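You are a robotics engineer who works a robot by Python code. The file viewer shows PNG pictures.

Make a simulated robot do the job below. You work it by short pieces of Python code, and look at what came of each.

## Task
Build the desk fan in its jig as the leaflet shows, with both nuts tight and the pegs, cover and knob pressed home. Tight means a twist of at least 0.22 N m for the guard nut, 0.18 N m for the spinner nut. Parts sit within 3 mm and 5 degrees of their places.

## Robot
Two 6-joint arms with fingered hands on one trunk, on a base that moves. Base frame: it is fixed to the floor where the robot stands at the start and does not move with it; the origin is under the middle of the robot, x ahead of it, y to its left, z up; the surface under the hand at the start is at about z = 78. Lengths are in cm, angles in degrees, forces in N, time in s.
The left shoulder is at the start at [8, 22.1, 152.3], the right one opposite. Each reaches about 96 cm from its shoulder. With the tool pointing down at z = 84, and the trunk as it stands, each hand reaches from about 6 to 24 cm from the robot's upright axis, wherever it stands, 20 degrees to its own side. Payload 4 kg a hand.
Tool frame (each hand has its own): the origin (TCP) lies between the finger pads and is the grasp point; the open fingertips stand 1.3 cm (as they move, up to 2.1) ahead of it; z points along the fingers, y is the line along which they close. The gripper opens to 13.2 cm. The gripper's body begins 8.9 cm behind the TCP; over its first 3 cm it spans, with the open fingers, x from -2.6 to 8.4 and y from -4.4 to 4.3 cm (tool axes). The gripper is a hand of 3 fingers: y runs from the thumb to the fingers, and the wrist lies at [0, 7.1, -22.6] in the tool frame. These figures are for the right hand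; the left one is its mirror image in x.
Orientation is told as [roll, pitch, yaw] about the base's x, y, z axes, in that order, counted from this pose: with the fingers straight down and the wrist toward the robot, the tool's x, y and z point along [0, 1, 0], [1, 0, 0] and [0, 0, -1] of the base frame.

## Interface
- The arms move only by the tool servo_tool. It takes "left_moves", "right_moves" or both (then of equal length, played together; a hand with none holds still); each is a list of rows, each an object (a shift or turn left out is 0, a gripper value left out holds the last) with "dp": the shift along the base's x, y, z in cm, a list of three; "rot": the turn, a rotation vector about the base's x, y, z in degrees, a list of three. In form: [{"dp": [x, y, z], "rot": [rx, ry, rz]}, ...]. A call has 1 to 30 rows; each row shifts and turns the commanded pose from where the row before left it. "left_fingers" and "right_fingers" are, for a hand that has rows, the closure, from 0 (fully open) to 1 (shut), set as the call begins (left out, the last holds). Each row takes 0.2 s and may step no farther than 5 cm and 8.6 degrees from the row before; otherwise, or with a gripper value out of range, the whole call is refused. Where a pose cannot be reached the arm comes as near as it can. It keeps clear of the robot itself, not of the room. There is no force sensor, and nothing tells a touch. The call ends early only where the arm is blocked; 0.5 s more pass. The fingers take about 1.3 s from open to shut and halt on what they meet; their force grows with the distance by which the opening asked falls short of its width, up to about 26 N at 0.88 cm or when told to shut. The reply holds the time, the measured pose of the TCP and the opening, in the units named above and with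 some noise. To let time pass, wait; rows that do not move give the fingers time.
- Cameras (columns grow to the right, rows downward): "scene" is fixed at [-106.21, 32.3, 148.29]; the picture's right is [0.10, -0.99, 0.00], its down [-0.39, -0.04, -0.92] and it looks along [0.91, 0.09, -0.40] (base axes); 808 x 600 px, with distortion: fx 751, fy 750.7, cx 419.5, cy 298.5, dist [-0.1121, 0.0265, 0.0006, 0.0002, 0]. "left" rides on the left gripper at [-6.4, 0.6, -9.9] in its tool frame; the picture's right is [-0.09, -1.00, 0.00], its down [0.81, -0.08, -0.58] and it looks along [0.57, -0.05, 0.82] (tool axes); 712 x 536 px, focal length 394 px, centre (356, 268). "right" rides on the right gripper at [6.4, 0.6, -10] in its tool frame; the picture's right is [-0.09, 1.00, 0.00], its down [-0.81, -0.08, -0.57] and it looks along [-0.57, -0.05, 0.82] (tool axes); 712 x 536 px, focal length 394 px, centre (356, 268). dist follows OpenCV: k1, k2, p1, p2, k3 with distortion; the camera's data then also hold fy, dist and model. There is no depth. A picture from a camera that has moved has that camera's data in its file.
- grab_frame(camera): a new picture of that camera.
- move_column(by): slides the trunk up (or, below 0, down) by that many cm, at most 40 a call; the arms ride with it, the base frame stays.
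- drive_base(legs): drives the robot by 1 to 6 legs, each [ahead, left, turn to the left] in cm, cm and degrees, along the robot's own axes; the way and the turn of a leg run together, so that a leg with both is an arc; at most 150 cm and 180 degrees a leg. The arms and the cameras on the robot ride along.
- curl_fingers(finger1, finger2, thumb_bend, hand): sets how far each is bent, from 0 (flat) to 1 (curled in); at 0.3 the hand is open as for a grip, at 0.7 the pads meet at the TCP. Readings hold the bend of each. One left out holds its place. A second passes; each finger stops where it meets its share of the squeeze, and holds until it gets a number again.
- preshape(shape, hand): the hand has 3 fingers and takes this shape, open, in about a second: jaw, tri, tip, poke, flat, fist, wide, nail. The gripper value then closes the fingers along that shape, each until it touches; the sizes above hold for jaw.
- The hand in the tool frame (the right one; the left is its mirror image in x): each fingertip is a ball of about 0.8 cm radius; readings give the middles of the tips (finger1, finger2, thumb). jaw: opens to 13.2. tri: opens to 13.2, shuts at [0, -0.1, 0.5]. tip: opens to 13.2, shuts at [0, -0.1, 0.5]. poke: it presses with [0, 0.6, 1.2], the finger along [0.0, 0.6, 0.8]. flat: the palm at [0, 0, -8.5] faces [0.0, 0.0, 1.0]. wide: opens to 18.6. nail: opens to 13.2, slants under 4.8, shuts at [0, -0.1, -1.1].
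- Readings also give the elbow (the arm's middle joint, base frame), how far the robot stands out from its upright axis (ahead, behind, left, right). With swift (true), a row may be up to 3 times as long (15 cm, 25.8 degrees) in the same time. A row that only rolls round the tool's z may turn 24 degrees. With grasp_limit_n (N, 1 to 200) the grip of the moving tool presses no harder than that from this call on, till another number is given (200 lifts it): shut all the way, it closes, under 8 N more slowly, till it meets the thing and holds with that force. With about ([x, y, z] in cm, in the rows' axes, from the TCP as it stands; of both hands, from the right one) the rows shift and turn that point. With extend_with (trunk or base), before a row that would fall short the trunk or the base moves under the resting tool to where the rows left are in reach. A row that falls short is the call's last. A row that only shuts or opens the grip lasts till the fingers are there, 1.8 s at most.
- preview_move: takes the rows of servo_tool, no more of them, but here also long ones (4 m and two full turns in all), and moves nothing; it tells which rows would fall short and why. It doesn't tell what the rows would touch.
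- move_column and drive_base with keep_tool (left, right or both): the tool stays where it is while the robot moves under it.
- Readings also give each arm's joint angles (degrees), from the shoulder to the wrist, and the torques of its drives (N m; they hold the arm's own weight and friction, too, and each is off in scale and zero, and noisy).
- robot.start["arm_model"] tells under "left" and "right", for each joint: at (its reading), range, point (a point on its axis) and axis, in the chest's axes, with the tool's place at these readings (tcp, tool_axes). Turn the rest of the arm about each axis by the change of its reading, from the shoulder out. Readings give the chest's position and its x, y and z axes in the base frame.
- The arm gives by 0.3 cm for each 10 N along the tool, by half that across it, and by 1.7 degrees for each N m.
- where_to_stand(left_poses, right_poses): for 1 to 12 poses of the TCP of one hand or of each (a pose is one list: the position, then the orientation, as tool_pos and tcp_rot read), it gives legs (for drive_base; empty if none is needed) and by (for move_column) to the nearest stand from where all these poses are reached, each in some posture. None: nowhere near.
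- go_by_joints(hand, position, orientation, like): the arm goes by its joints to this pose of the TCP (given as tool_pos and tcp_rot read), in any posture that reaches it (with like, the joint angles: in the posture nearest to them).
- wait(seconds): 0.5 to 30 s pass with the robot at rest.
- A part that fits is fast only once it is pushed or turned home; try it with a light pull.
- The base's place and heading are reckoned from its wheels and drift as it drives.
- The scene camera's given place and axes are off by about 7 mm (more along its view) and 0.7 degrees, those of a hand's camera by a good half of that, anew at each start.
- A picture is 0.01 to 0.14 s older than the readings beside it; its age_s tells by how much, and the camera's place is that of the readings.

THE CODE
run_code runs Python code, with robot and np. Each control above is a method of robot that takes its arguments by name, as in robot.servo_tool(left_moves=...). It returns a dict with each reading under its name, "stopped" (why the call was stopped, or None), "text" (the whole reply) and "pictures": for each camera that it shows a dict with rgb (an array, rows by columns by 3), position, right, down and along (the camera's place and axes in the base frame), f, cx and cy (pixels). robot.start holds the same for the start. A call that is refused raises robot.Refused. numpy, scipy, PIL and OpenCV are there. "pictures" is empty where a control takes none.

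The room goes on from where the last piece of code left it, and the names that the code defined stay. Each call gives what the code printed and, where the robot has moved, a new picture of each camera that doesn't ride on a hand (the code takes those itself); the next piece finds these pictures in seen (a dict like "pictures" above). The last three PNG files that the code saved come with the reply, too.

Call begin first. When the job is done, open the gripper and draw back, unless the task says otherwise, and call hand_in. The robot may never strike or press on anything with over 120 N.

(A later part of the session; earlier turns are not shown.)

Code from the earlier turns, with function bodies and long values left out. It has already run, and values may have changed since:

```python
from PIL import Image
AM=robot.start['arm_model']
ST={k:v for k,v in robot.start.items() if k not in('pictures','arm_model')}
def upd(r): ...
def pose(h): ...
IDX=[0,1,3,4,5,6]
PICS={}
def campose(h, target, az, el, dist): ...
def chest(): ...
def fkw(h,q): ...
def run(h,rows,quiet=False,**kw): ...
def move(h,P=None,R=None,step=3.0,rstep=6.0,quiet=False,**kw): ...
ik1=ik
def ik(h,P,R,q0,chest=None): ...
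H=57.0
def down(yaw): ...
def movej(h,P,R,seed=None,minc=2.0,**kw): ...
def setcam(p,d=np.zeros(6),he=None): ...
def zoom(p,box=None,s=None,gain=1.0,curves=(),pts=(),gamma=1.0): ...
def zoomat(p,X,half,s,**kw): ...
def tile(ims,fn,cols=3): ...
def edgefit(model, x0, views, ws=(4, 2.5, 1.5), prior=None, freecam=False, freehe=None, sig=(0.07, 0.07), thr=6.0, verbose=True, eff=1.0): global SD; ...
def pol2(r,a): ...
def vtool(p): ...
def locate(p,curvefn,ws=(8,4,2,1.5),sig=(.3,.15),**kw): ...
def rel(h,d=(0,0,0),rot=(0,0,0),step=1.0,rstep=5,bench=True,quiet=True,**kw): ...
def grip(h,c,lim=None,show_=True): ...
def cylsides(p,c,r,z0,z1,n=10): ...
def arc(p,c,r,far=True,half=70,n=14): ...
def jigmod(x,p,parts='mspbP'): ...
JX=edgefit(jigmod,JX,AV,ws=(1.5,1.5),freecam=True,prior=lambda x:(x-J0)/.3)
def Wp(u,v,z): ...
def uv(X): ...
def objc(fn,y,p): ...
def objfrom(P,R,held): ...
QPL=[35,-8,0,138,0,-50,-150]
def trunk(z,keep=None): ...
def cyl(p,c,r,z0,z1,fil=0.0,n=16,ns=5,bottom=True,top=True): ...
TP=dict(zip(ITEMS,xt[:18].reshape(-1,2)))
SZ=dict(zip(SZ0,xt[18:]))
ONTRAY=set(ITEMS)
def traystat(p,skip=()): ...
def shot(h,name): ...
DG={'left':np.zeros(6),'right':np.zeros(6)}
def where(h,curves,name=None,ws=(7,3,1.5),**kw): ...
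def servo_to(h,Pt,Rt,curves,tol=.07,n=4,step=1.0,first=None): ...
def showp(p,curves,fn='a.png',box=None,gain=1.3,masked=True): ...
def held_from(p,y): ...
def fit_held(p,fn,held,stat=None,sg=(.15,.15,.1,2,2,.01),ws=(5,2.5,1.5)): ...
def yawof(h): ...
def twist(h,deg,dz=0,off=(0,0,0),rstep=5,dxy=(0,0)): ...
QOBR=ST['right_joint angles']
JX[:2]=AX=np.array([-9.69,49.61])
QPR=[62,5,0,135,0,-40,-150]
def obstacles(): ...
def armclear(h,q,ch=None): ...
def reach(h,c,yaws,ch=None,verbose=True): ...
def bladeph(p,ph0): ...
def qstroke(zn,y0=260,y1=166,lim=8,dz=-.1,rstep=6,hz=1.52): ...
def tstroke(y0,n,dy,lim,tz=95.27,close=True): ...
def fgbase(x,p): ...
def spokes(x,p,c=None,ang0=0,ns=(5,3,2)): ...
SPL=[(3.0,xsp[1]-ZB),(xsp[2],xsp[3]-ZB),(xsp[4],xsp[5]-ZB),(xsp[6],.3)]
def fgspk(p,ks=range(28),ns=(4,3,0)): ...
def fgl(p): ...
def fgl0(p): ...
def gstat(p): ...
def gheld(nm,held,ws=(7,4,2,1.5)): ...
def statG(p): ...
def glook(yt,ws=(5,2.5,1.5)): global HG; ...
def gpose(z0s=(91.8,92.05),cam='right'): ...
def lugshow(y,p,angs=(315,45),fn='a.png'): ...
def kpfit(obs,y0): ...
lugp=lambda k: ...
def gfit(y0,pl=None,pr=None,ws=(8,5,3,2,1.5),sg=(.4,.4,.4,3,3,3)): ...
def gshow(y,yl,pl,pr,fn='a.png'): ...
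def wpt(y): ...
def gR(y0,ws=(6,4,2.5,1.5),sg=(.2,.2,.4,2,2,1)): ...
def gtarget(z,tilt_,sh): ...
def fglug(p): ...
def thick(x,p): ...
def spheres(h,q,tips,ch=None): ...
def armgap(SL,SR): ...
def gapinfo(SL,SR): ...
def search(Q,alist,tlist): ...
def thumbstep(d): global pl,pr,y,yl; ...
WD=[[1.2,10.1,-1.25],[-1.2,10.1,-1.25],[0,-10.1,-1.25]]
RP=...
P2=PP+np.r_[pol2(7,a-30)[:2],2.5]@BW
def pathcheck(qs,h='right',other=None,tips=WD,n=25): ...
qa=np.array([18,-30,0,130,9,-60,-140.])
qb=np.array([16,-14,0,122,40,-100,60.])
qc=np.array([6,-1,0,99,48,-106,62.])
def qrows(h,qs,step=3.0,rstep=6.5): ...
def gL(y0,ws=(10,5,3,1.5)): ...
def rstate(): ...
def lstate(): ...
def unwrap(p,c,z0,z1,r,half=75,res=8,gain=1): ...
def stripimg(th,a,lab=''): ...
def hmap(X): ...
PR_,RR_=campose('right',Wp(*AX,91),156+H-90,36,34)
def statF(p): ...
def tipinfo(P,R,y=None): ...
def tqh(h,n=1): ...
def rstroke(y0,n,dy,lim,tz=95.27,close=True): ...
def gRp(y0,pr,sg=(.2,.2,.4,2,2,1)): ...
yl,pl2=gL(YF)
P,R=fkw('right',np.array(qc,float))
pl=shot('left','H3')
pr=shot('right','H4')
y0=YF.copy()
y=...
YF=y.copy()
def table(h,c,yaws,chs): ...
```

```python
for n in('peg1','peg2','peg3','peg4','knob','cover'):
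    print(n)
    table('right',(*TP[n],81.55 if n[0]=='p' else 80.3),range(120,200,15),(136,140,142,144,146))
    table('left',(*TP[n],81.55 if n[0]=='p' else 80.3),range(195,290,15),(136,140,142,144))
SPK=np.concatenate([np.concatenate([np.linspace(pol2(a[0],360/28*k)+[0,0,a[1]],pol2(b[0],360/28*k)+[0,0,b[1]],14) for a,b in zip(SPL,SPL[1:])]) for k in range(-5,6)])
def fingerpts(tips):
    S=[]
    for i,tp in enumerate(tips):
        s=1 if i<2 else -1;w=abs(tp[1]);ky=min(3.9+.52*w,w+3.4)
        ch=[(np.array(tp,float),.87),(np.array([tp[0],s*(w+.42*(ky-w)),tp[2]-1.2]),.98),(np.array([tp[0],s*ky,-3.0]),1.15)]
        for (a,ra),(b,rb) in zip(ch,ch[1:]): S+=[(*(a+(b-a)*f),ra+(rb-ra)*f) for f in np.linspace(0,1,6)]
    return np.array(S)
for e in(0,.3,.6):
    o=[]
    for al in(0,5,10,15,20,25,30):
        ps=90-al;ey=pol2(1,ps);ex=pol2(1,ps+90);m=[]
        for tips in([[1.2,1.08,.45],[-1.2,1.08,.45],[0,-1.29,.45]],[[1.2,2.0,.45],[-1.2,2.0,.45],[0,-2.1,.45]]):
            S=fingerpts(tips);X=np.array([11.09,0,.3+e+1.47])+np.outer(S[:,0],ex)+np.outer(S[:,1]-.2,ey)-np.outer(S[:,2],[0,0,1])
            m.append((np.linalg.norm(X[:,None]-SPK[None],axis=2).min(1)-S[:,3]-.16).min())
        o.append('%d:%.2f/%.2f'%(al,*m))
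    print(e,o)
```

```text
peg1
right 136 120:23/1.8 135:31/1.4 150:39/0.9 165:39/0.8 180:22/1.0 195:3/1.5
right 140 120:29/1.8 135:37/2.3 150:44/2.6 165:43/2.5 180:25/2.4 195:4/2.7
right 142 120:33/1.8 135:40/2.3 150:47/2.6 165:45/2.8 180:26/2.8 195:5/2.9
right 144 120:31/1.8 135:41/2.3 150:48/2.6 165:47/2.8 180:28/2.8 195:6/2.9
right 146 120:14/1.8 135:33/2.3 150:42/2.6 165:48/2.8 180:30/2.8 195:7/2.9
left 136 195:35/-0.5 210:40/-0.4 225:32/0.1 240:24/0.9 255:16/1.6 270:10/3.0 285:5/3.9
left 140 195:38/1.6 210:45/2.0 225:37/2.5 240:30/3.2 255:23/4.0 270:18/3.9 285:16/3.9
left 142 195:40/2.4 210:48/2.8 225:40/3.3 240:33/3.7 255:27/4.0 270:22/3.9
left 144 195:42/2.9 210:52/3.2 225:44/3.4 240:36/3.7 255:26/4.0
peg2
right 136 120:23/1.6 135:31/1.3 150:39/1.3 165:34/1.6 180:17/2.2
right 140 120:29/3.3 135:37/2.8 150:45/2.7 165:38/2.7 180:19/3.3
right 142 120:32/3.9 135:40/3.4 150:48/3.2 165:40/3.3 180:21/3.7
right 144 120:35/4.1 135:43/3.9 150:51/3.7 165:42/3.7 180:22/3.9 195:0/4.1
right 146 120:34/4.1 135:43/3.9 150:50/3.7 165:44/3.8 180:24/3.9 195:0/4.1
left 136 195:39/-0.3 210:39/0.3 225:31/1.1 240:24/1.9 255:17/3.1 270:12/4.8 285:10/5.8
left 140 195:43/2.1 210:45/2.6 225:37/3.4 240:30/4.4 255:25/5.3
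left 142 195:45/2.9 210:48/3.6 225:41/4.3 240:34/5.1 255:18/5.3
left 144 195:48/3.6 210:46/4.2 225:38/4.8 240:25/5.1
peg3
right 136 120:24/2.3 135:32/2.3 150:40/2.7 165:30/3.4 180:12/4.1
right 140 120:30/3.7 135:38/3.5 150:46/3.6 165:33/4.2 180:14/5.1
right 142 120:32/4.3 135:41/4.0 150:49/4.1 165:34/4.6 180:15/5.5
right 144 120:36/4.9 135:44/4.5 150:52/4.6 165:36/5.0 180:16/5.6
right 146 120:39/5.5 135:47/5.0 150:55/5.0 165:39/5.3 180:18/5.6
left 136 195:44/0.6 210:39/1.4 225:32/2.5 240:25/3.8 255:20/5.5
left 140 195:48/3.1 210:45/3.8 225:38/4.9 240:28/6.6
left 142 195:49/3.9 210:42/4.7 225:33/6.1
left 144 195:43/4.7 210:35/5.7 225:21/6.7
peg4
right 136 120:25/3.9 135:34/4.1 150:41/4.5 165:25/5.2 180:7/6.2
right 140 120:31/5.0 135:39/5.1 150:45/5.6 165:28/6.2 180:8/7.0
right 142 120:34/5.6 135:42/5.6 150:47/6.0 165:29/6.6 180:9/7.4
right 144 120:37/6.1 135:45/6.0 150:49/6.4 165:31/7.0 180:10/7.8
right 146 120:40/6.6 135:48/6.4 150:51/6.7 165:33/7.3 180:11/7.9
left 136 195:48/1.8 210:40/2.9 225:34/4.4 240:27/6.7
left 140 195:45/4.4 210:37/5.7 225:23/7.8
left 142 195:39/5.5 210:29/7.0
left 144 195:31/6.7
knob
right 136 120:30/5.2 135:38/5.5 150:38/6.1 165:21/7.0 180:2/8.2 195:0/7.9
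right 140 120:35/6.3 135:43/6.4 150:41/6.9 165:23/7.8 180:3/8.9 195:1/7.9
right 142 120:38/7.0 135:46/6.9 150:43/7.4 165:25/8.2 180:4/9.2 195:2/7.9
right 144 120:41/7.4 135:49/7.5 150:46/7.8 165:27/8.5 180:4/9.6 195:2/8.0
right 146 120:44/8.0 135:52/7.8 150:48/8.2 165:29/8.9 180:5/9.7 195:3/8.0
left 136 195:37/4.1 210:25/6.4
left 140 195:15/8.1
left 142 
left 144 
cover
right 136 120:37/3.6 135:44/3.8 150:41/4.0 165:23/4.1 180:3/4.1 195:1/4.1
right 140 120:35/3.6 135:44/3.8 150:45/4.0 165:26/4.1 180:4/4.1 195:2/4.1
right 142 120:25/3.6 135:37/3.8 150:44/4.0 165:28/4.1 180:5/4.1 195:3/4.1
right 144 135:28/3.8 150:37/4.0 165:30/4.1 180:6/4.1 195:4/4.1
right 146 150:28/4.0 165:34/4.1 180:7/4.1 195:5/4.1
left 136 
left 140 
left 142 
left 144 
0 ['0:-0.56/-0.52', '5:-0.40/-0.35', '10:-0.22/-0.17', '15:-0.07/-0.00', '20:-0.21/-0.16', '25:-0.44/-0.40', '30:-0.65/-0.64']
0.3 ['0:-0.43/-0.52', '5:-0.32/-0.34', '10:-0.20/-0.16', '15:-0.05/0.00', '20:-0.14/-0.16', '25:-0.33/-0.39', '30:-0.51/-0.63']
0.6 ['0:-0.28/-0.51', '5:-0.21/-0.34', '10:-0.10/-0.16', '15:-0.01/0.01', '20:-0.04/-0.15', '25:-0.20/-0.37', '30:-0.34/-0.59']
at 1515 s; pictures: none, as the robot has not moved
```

```python
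LUG={ph:YF[:2]+pol2(11.09,ph+YF[5]-45)[:2] for ph in(45,135,225,315)}
for ph,h,yw in((315,'right',151),(135,'right',119),(225,'left',209),(225,'right',209),(45,'left',241)):
    print('lug',ph);table(h,(*LUG[ph],94.2),[yw],(142,145,148,152))
cc,A=chest()
for ch in(144,148,157.6):
    c2=cc.copy();c2[2]=ch
    for h,args,seed in(('right',(156,36,34),QOBR),('left',(24,36,34),QPL)):
        P_,R_=campose(h,Wp(*AX,91),args[0]+H-90,*args[1:]);q,e=ik1(h,P_,R_,seed,(c2,A));print(ch,h,q.round(),round(e,2),armclear(h,q,(c2,A)).round(1))
print(AM['left']['range'],AM['right']['range'])
for h,q in(('left',QPL),('right',QPR)): print(h,uv(fkw(h,np.array(q,float))[0]))
```

```text
lug 315
right 142 151:12/6.5
right 145 151:16/6.5
right 148 151:20/6.5
right 152 151:25/6.5
lug 135
right 142 119:2/6.5
right 145 119:6/6.5
right 148 119:10/6.5
right 152 119:15/6.5
lug 225
left 142 209:13/6.5
left 145 209:17/6.5
left 148 209:21/6.5
left 152 209:27/6.5
lug 225
right 142 209:17/6.5
right 145 209:18/6.5
right 148 209:20/6.5
right 152 209:22/6.5
lug 45
left 142 241:3/6.5
left 145 241:7/6.5
left 148 241:10/6.5
left 152 241:15/6.5
144 right [ -19.  -22.    0.  147.  -13.  -81. -138.] 0.92 [34.6 27.8 26.7 18.9]
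144 left [  13.  -23.    0.  147.   11.  -81. -165.] 0.97 [27.7 22.5 22.7 19.2]
148 right [ -19.  -27.    0.  143.  -13.  -73. -136.] 0.0 [38.9 31.4 29.  19.7]
148 left [  12.  -27.    0.  144.   10.  -72. -166.] 0.0 [32.3 26.1 25.8 19.7]
157.6 right [ -19.  -30.    0.  129.  -16.  -56. -131.] 0.0 [46.  37.2 29.4 19.7]
157.6 left [  12.  -31.    0.  129.   12.  -55. -170.] 0.0 [40.1 32.3 29.2 19.7]
[[-107.0, 107.0], [-66.0, 124.0], [0.0, 0.0], [2.0, 147.0], [-164.0, 164.0], [-115.0, 115.0], [-172.0, 172.0]] [[-107.0, 107.0], [-66.0, 124.0], [0.0, 0.0], [2.0, 147.0], [-164.0, 164.0], [-115.0, 115.0], [-172.0, 172.0]]
left [-50.46  55.49 127.57]
right [ 63.53  45.14 140.22]
at 1515 s; pictures: none, as the robot has not moved
```

```python
OB=obstacles()
JO=[[1.2,7.4,.5],[-1.2,7.4,.5],[0,-7.5,.4]];JS=[[1.2,2,.45],[-1.2,2,.45],[0,-2.1,.45]]
def chat(z): cc,A=chest();c2=cc.copy();c2[2]=z;return c2,A
def obst(S):
    B=np.array([uv(x) for x in S[:,:3]])
    return min(min(hmap(x[:3])-x[3] for x in S),(np.linalg.norm(B[:,None]-OB[None],axis=2).min(1)-S[:,3]).min())
QKL=[25,-25,0,135,10,-55,-160];QKR=[25,-25,0,135,0,-55,-140]
for h,q in(('left',QKL),('left',[12,-31,0,129,12,-55,-170]),('right',QKR),('right',qa)):
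    print(h,uv(fkw(h,np.array(q,float))[0]),[round(obst(spheres(h,q,WD,chat(z))),1) for z in(157.6,150,143,140)])
def findobs(h,c,azs,els,ds,other,top=4):
    rg=np.array(AM[h]['range']);res=[]
    for az in azs:
        for el in els:
            for d in ds:
                P_,R_=campose(h,Wp(*c),az+H-90,el,d)
                for s6 in(-150,-60):
                    q,e=ik1(h,P_,R_,[0,-20,0,125,0,-70,s6],chest())
                    if e<.03:
                        S=spheres(h,q,WD);mg=np.minimum(q-rg[:,0],rg[:,1]-q)[IDX].min();g=armgap(S,other);o=obst(S)
                        if mg>4 and g>3 and o>2.5: print(h,'az',az,'el',el,'d',d,q.round(),'margin %.0f gap %.1f obst %.1f'%(mg,g,o))
                        break
QLUG={}
for ph,h,yw in((315,'right',151),(135,'right',119),(225,'left',209),(45,'left',241)):
    QLUG[ph]=reach(h,(*LUG[ph],94.4),[yw],None,False)[yw]
findobs('left',(*LUG[315],92.5),(20,35,50,65),(25,32),(24,28,32),spheres('right',QLUG[315],JS))
```

```text
left [-34.88  47.85 111.51] [np.float64(18.9), np.float64(13.2), np.float64(9.4), np.float64(8.5)]
left [-26.28  41.74 103.28] [np.float64(12.4), np.float64(6.5), np.float64(5.8), np.float64(7.0)]
right [ 26.63  49.14 111.84] [np.float64(11.0), np.float64(6.6), np.float64(3.3), np.float64(1.9)]
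right [ 16.86  43.82 105.34] [np.float64(9.0), np.float64(5.4), np.float64(2.2), np.float64(0.4)]
left az 20 el 25 d 28 [ -11.  -41.    0.  123.    6.  -32. -147.] margin 24 gap 7.7 obst 3.9
left az 20 el 32 d 28 [ -23.  -38.    0.  127.  -14.  -43. -128.] margin 20 gap 4.7 obst 5.0
left az 20 el 32 d 32 [ -11.  -42.    0.  132.   -1.  -43. -146.] margin 15 gap 7.7 obst 8.4
left az 35 el 25 d 28 [-48. -44.   0. 124. -48. -52. -70.] margin 22 gap 6.6 obst 5.9
left az 35 el 25 d 32 [-44. -51.   0. 128. -47. -47. -72.] margin 15 gap 9.4 obst 9.3
left az 35 el 32 d 28 [-50. -40.   0. 128. -42. -64. -81.] margin 19 gap 3.5 obst 6.3
left az 35 el 32 d 32 [-48. -47.   0. 133. -42. -62. -82.] margin 14 gap 6.4 obst 10.1
left az 50 el 25 d 24 [-72. -33.   0. 117. -51. -84. -47.] margin 30 gap 3.6 obst 4.0
left az 50 el 25 d 28 [-80. -38.   0. 122. -50. -90. -42.] margin 25 gap 6.0 obst 7.3
left az 50 el 25 d 32 [-93. -43.   0. 126. -48. -99. -33.] margin 14 gap 8.7 obst 9.8
left az 50 el 32 d 32 [-80. -40.   0. 131. -47. -99. -51.] margin 16 gap 5.6 obst 11.3
at 1515 s; pictures: none, as the robot has not moved
```

```python
OFF={'left':np.array([.04,.15,0]),'right':np.array([-.04,.15,0])}
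def other(h): return 'left' if h=='right' else 'right'
def goq(h,q,via=(),minc=1.5):
    qs=[np.array(ST[h+'_joint angles'],float),*via,np.array(q,float)];o=other(h);SO=spheres(o,ST[o+'_joint angles'],ST[o+'_fingertips']);g=[];c=[]
    for a,b in zip(qs,qs[1:]):
        for s in np.linspace(0,1,25):
            S=spheres(h,np.array(a)*(1-s)+np.array(b)*s,ST[h+'_fingertips']);g.append(armgap(S,SO));c.append(obst(S))
    print(h,'path gap %.1f obst %.1f'%(min(g),min(c)))
    if min(g)<1.5 or min(c)<minc: raise Exception('path')
    run(h,qrows(h,qs),True);P,R=fkw(h,np.array(q,float));P0,R0=pose(h)
    if np.linalg.norm(P-P0)>1.0: print('   off by',(P0-P).round(1),ST[h+'_joint angles'])
def totray(h,n,yaw,z,ch=143,via=()):
    R=down(yaw);P=Wp(*TP[n],z)-R@OFF[h];q=reach(h,uv(P),[yaw],ch,False)[yaw];o=other(h)
    m=[(round(obst(spheres(h,q,ST[h+'_fingertips'],chat(zz))),1),round(obst(spheres(o,ST[o+'_joint angles'],ST[o+'_fingertips'],chat(zz))),1)) for zz in(157.6,150,ch)];print(q.round(),m)
    if min(min(a) for a in m)<1: raise Exception('clearance')
    goq(h,q,via);trunk(ch)
goq('left',QKL)
upd(robot.preshape(shape='jaw',hand='right'));grip('right',1-3.0/13.2,10)
totray('right','peg4',150,85.5)
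Rr=down(150)
P,R,p=servo_to('right',Wp(*TP['peg4'],83.6)-Rr@OFF['right'],Rr,traystat,tol=.08,n=4,step=.8)
showp(p,traystat(p),'a.png',box=(100,100,612,500))
```

```text
left path gap 8.1 obst 8.0
grip 0.7727272727272727 open 2.87 [0.61, 0.61, 0.61] [[1.23, 2.41, 0.59], [-1.12, 2.26, 0.48], [0.02, -2.31, 0.35]]
[ -17.   19.    0.   76.  -31.  -69. -128.] [(np.float64(12.2), np.float64(18.6)), (np.float64(8.2), np.float64(12.9)), (np.float64(1.6), np.float64(9.1))]
right path gap 28.2 obst 4.7
chest [0.48, 8.3, 155.06] L [-34.87  48.23 108.57] R [ 5.62 69.21 97.32] ["left hand out of reach, approached as far as the arm can: row 1 (row 1: the arm would meet the robot's body; short by 11.9 cm and 0.0 degrees)"]
 err [-0.15  0.53 13.6 ] [-0.11 -0.1  -0.23]
 err [-0.05 -0.04 -0.06] [-0.01 -0.12 -0.25]
 err [-0.03 -0.02 -0.05] [-0.05 -0.15  0.26]
at 1532 s; pictures: scene, a.png
```

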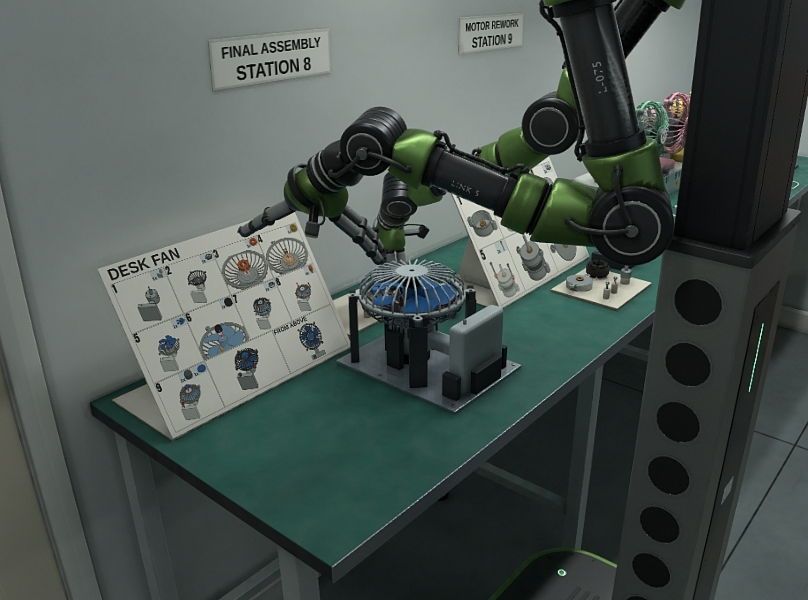

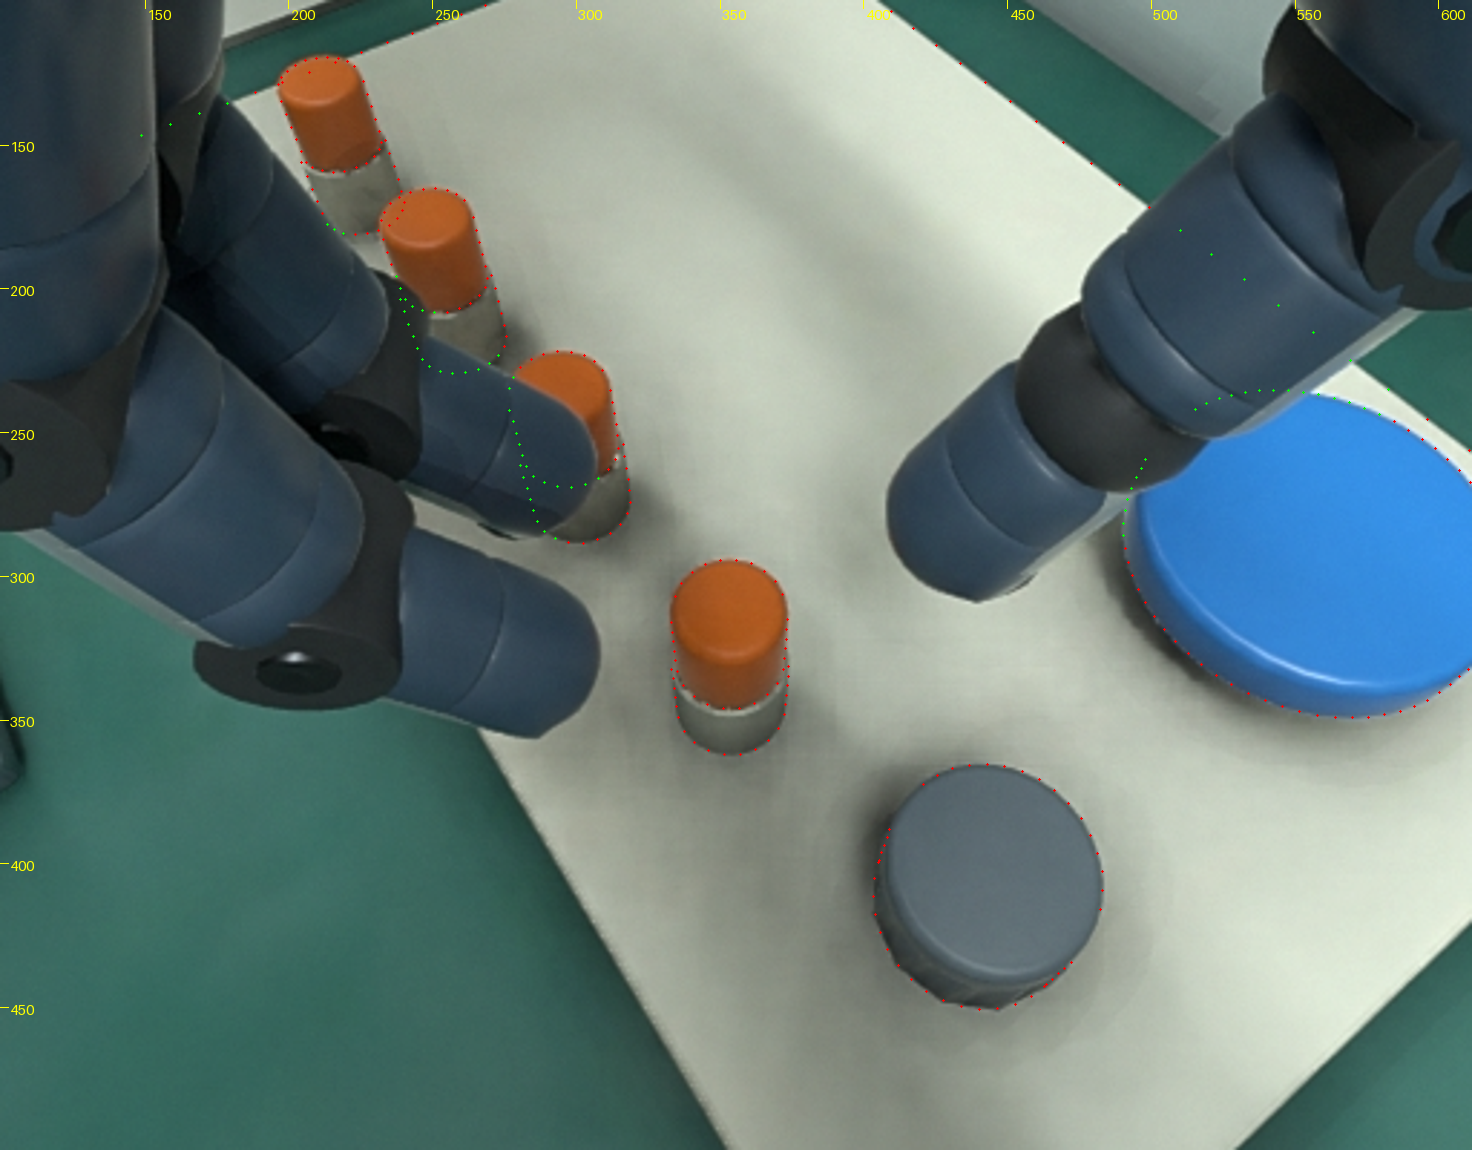

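```python
print(ST['right_joint angles'],ST['chest position'],ST['left_joint angles'],ST['left_elbow'])
for n in('peg1','peg2','peg3','peg4','knob','cover'):
    print(n);table('right',(*TP[n],81.55 if n[0]=='p' else 80.3),range(120,200,15),(150,152,155))
r=robot.preview_move(right_moves=[dict(dp=[0,0,-2.2])]);print(r['text'][:400])
```

```text
[-17.1, 25.3, 0.0, 42.6, -41.1, -46.4, -109.2] [0.48, 8.3, 155.06] [24.8, -25.2, 0.0, 134.6, 9.9, -54.6, -160.0] [-15.73, 14.43, 119.53]
peg1
right 150 150:24/2.6 165:34/2.8 180:36/2.8 195:9/2.9
right 152 165:20/2.8 180:30/2.8 195:12/2.9
right 155 
peg2
right 150 135:26/3.9 150:37/3.7 165:43/3.8 180:29/3.9 195:2/4.1
right 152 150:25/3.7 165:34/3.8 180:32/3.9 195:3/4.1
right 155 180:20/3.9 195:7/4.1
peg3
right 150 120:25/5.5 135:37/5.2 150:44/5.2 165:44/5.3 180:21/5.6
right 152 135:26/5.2 150:36/5.2 165:42/5.3 180:24/5.6
right 155 165:26/5.3 180:31/5.6
peg4
right 150 120:35/7.5 135:43/7.1 150:49/7.2 165:38/7.5 180:14/7.9
right 152 120:23/7.5 135:35/7.3 150:42/7.2 165:41/7.5 180:16/7.9
right 155 150:26/7.2 165:34/7.5 180:21/7.9
knob
right 150 120:30/8.8 135:39/8.6 150:45/8.7 165:34/9.4 180:7/9.7 195:5/8.0
right 152 135:29/8.8 150:37/9.0 165:38/9.6 180:9/9.7 195:7/8.1
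right 155 165:25/9.9 180:15/9.8 195:11/8.1
cover
right 150 
right 152 
right 155 
every row is in reach
right fingertips at the last pose, as now bent (base frame): [[42.0, 51.4, 80.9], [40.9, 53.6, 80.9], [45.7, 54.6, 81.1]]
at 1532 s; pictures: scene
```

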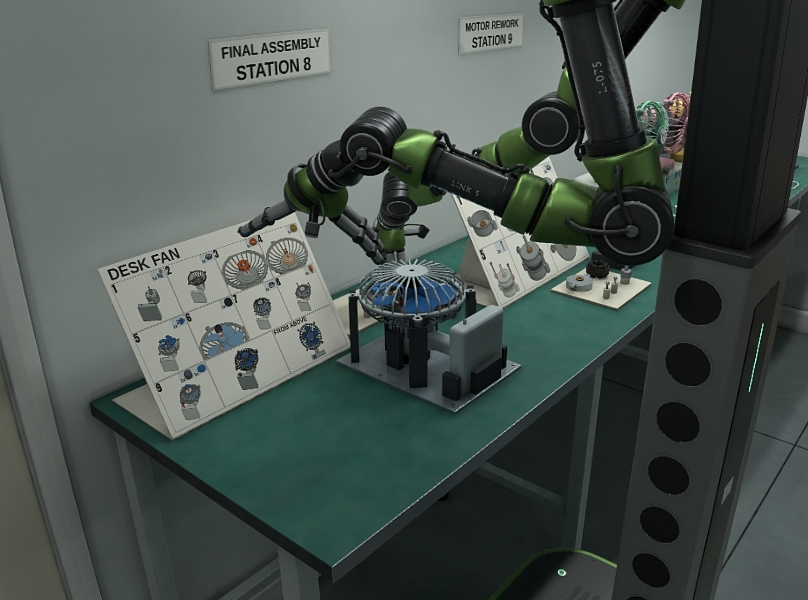

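```python
PH=SZ['peg_z']-SZ['peg_z0'];PR=SZ['peg_r'];PS=dict(r=.28,l=1.1)
def pegh(p): return cyl(p,[0,0],PR,0,PH,.12,12,6)
def pegl(p): return pegh(p)+cylsides(p,[0,0],PS['r'],-PS['l']+.15,-.1,6)+[arc(p,[0,0,-PS['l']],PS['r']-.05,False,60,6)]
P,R,p=servo_to('right',Wp(*TP['peg4'],81.5)-Rr@OFF['right'],Rr,traystat,tol=.06,n=4,step=.5,first=(P,R,p))
grip('right',1,8)
P,R,p=where('right',lambda p:traystat(p,skip=('peg4',)),name='pk4')
y0=np.r_[TP['peg4'],SZ['peg_z0'],0,0,0]
HP,y=fit_held(p,pegh,held_from(p,y0),sg=(.1,.1,.03,2,2,.01),ws=(4,2,1.5))
zoomat(p,Wp(*y[:3]),70,8,curves=[np.concatenate(objc(pegh,y,p))]).save('a.png')
```

```text
 err [-0.03 -0.02  2.05] [-0.05 -0.15  0.26]
 err [ 0.04 -0.06 -0.05] [0.28 0.15 0.26]
 err [ 0.01 -0.04  0.07] [ 0.24  0.12 -0.25]
 err [ 0.02 -0.05 -0.04] [-0.53  0.16 -0.25]
grip 1 open 0.36 [0.7, 0.69, 0.68] [[1.22, 0.78, 0.49], [-1.21, 1.06, 0.54], [0.06, -1.05, 0.32]]
n [8] med [0.15]
held [-0.1   0.16  1.39] axis [ -0.17   1.9  -57.27] pose [ 5.78 68.73 80.07  1.01 -0.93 -0.  ]
at 1539 s; pictures: scene, a.png
```

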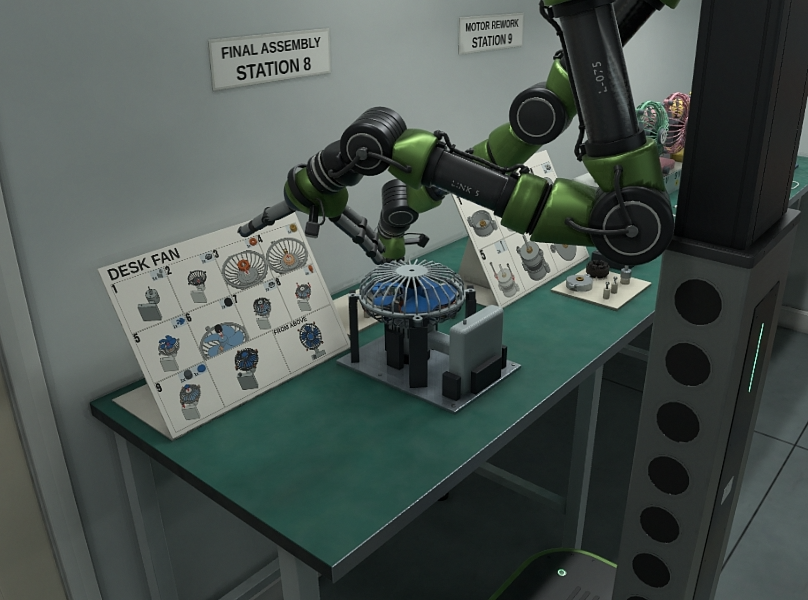

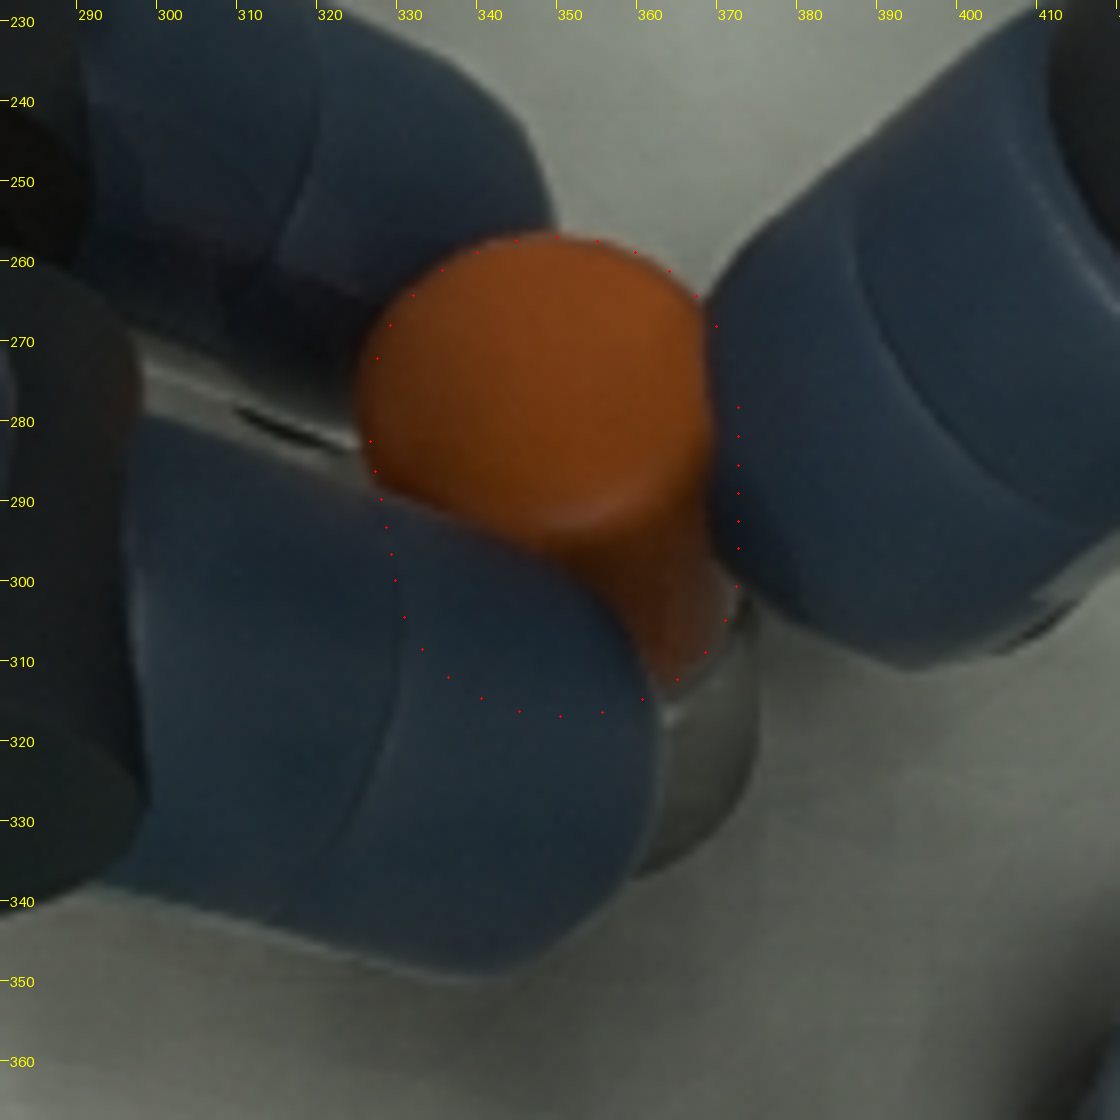

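```python
rel('right',(0,0,1.6),step=.4);rel('right',(0,0,2.4),step=.8)
P,R,p2=where('right',lambda p:traystat(p,skip=('peg4',)),name='pk4b');print(ST['right_fingertips'])
tile([zoom(p,(280,220,420,360),5,gain=1.6),zoom(p2,(280,220,420,410),5,gain=1.6)],'a.png',2)
```

```text
[[1.15, 0.74, 0.5], [-1.21, 1.06, 0.54], [-0.06, -1.14, 0.4]]
at 1541 s; pictures: scene, a.png
```

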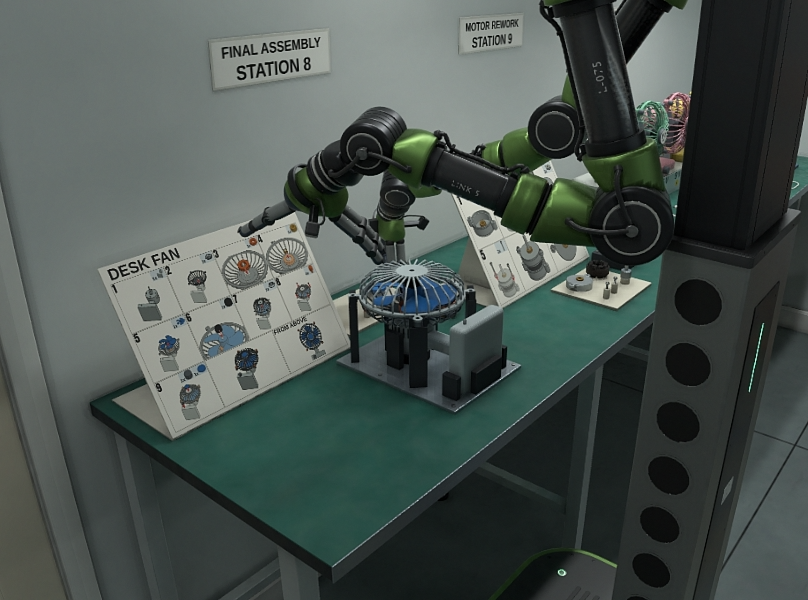

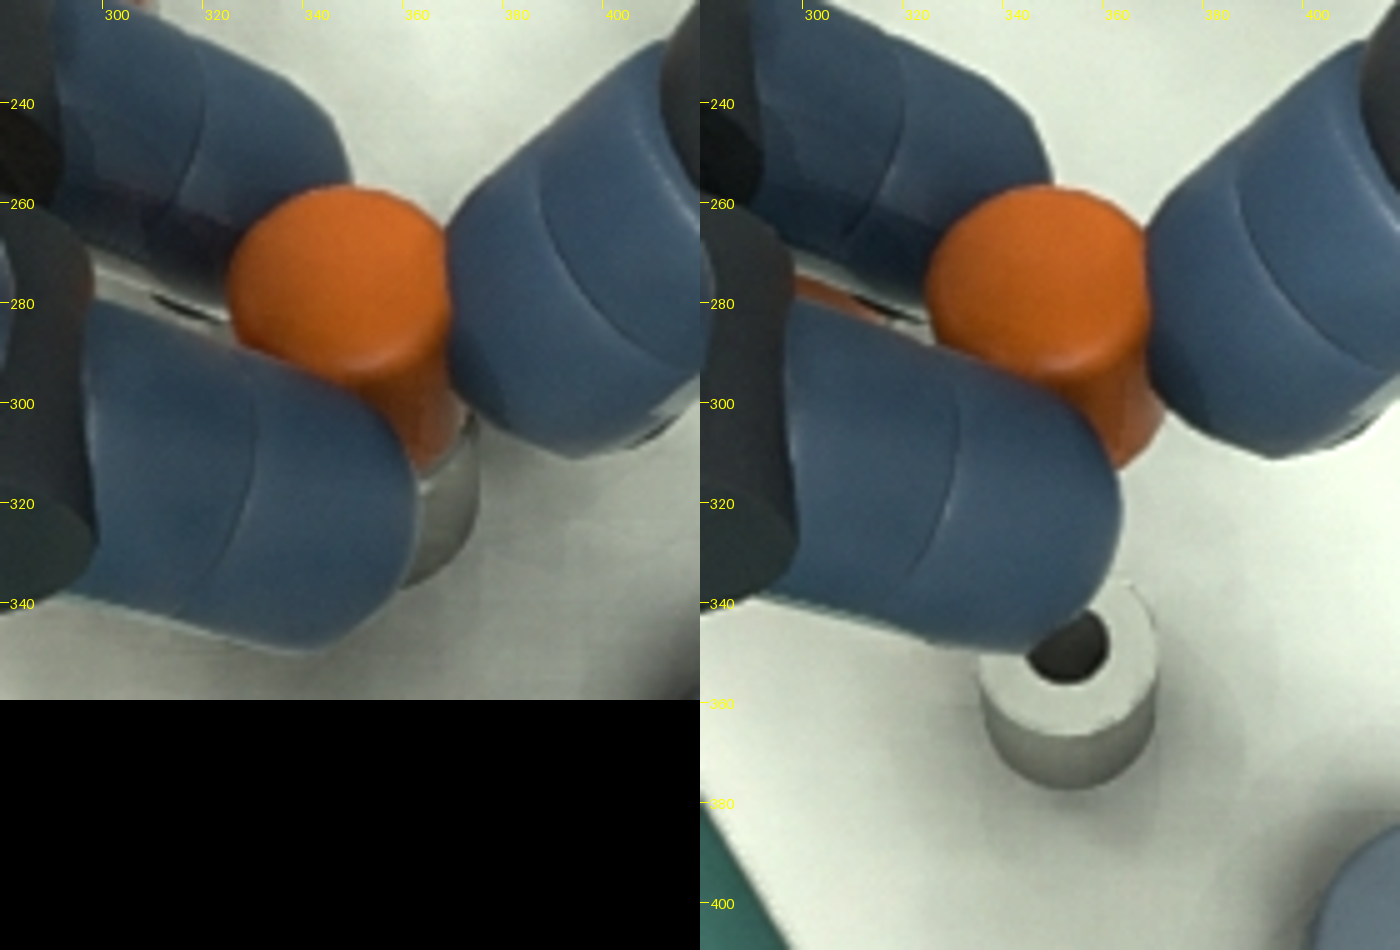

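```python
ONTRAY.discard('peg4')
rel('right',(0,0,14),step=2.5)
trunk(157.6)
Rl=down(151);Pl=Wp(*LUG[315],98.2)-Rl@OFF['right']
q,e=ik('right',Pl,Rl,QLUG[315]);q2,e=ik('right',Pl+[0,0,4],Rl,q);goq('right',q,via=[q2])
QO={315:[-48,-44,0,124,-48,-52,-70]}
goq('left',QO[315],via=[[12,-31,0,129,12,-55,-170],[-11,-42,0,128,0,-43,-146]])
pl=shot('left','P1l');pr=shot('right','P1r')
tile([Image.fromarray(pl['rgb']),Image.fromarray(pr['rgb'])],'a.png',2)
```

```text
chest [0.5, 8.24, 157.44] L [-35.03  48.15 110.92] R [  6.02  68.49 102.1 ] []
right path gap 18.2 obst 2.2
left path gap 8.1 obst 4.9
> ["left hand out of reach, approached as far as the arm can: row 1 (row 1: the arm would meet the robot's body; short by 2.0 cm and 4.0 degrees)"]
   off by [-9.4 23.3 11.8] [24.5, -25.4, 0.0, 134.7, 10.1, -54.5, -160.2]
at 1549 s; pictures: scene, a.png
```

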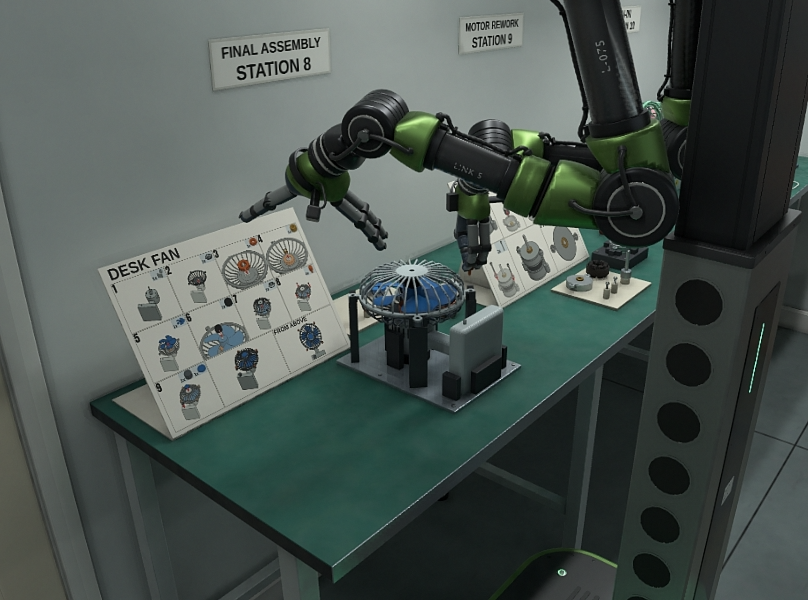

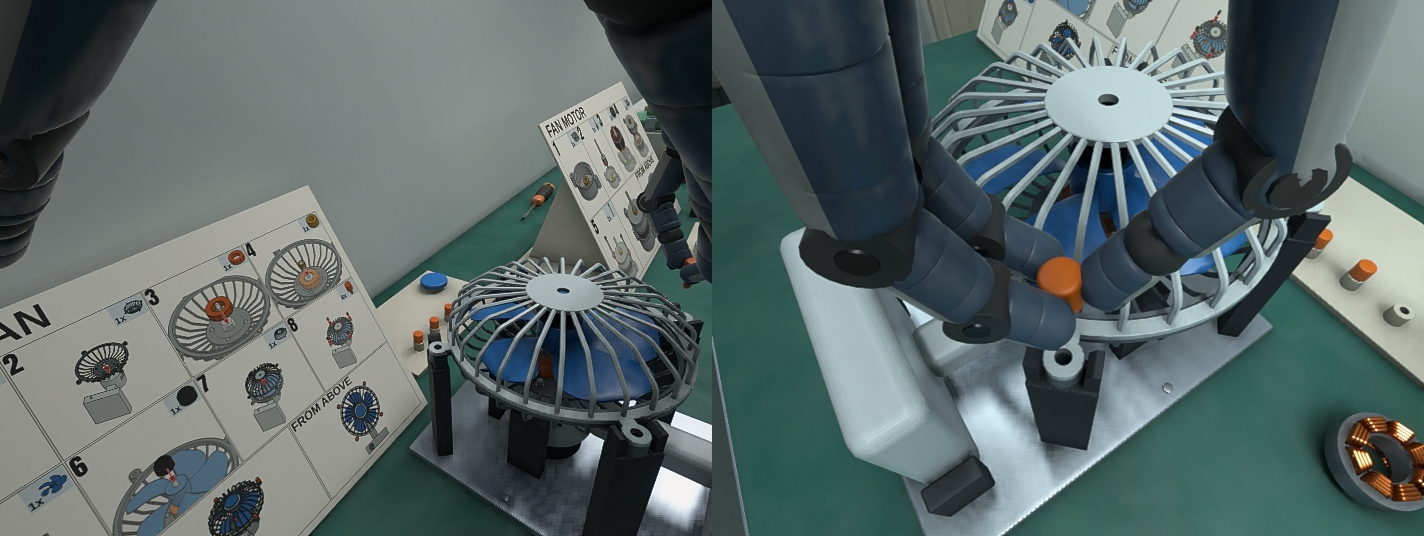

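```python
def prev(h,qs):
    rows=qrows(h,qs,step=6,rstep=12)[:30];r=robot.preview_move(**{h+'_moves':rows});print(len(rows),r['text'].split('\n')[0][:300]);return 'every row is in reach' in r['text']
via=[[20,-15,0,128,10,-60,-160],[0,-20,0,124,0,-55,-150],[-15,-38,0,124,-5,-43,-135]]
if prev('left',[ST['left_joint angles'],*via,QO[315]]):
    goq('left',QO[315],via=via)
    pl=shot('left','P1l');pr=shot('right','P1r')
    tile([Image.fromarray(pl['rgb']),zoomat(pl,Wp(*LUG[315],95.5),67,4,gain=1.4)],'a.png',2)
```

```text
9 every row is in reach
left path gap 7.6 obst 3.4
at 1554 s; pictures: scene, a.png
```

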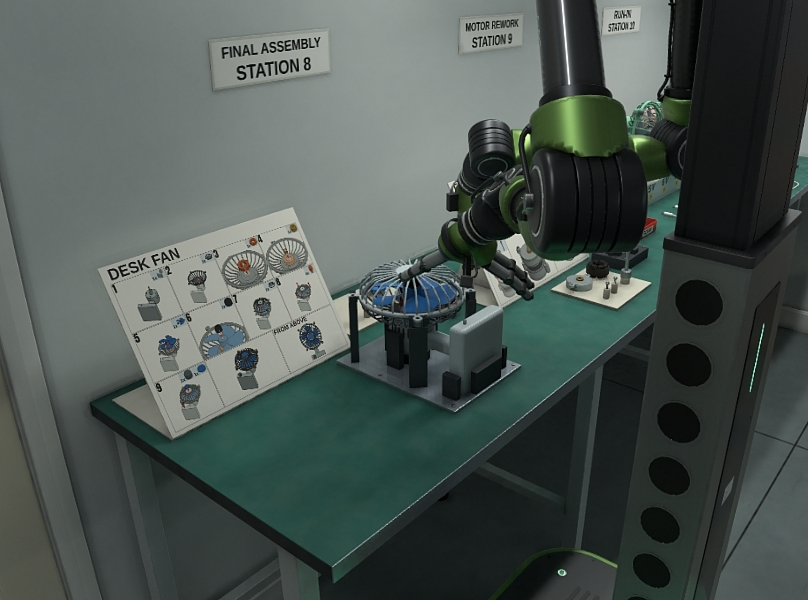

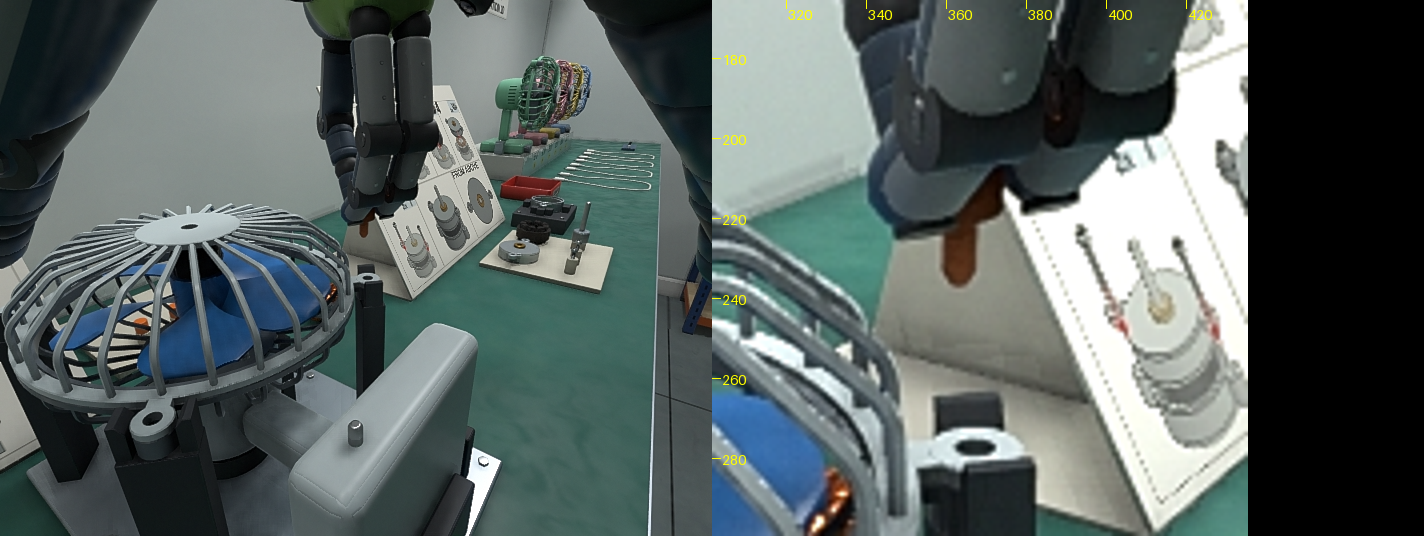

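```python
def both(tag,stat=None):
    vs={}
    for cam in('left','right'):
        p=shot(cam,tag+cam);p['d']=DG[cam].copy();setcam(p,p['d']);locate(p,stat or statF,ws=(7,3,1.5),verbose=False);DG[cam]=np.r_[p['d'][:3]*.7,0,0,0];vs[cam]=p
    return vs
CV=[]
for i,d in enumerate((0,35,-70)):
    if d: twist('right',d,off=OFF['right'],rstep=7)
    CV.append(both('C%d'%i));print(yawof('right'),CV[-1]['left']['d'],CV[-1]['right']['d'],uv(vtool(CV[-1]['right'])[0]))
twist('right',35,off=OFF['right'],rstep=7)
ims=[]
for v in CV:
    y=objfrom(*vtool(v['right']),HP);ims.append(zoomat(v['left'],Wp(*y[:3]),28,9,gain=1.6,curves=[np.concatenate(objc(pegl,y,v['left']))]))
tile(ims,'a.png',3)
showp(CV[0]['left'],statF(CV[0]['left']),'b.png',box=(0,180,520,536))
```

```text
151.14573616317833 [-0.1  -0.15  0.22  0.11  0.28  0.  ] [-0.04  0.1   0.02  0.09 -0.07 -0.09] [-2.   42.05 97.92]
185.74573616317832 [-0.1  -0.15  0.22  0.1   0.28 -0.  ] [-0.02  0.01 -0.02  0.04  0.07 -0.  ] [-2.1  42.02 97.92]
115.84573616317832 [-0.1  -0.15  0.22  0.11  0.27  0.  ] [-0.08 -0.1  -0.06  0.02 -0.13 -0.02] [-1.96 41.84 97.94]
at 1564 s; pictures: scene, a.png, b.png
```

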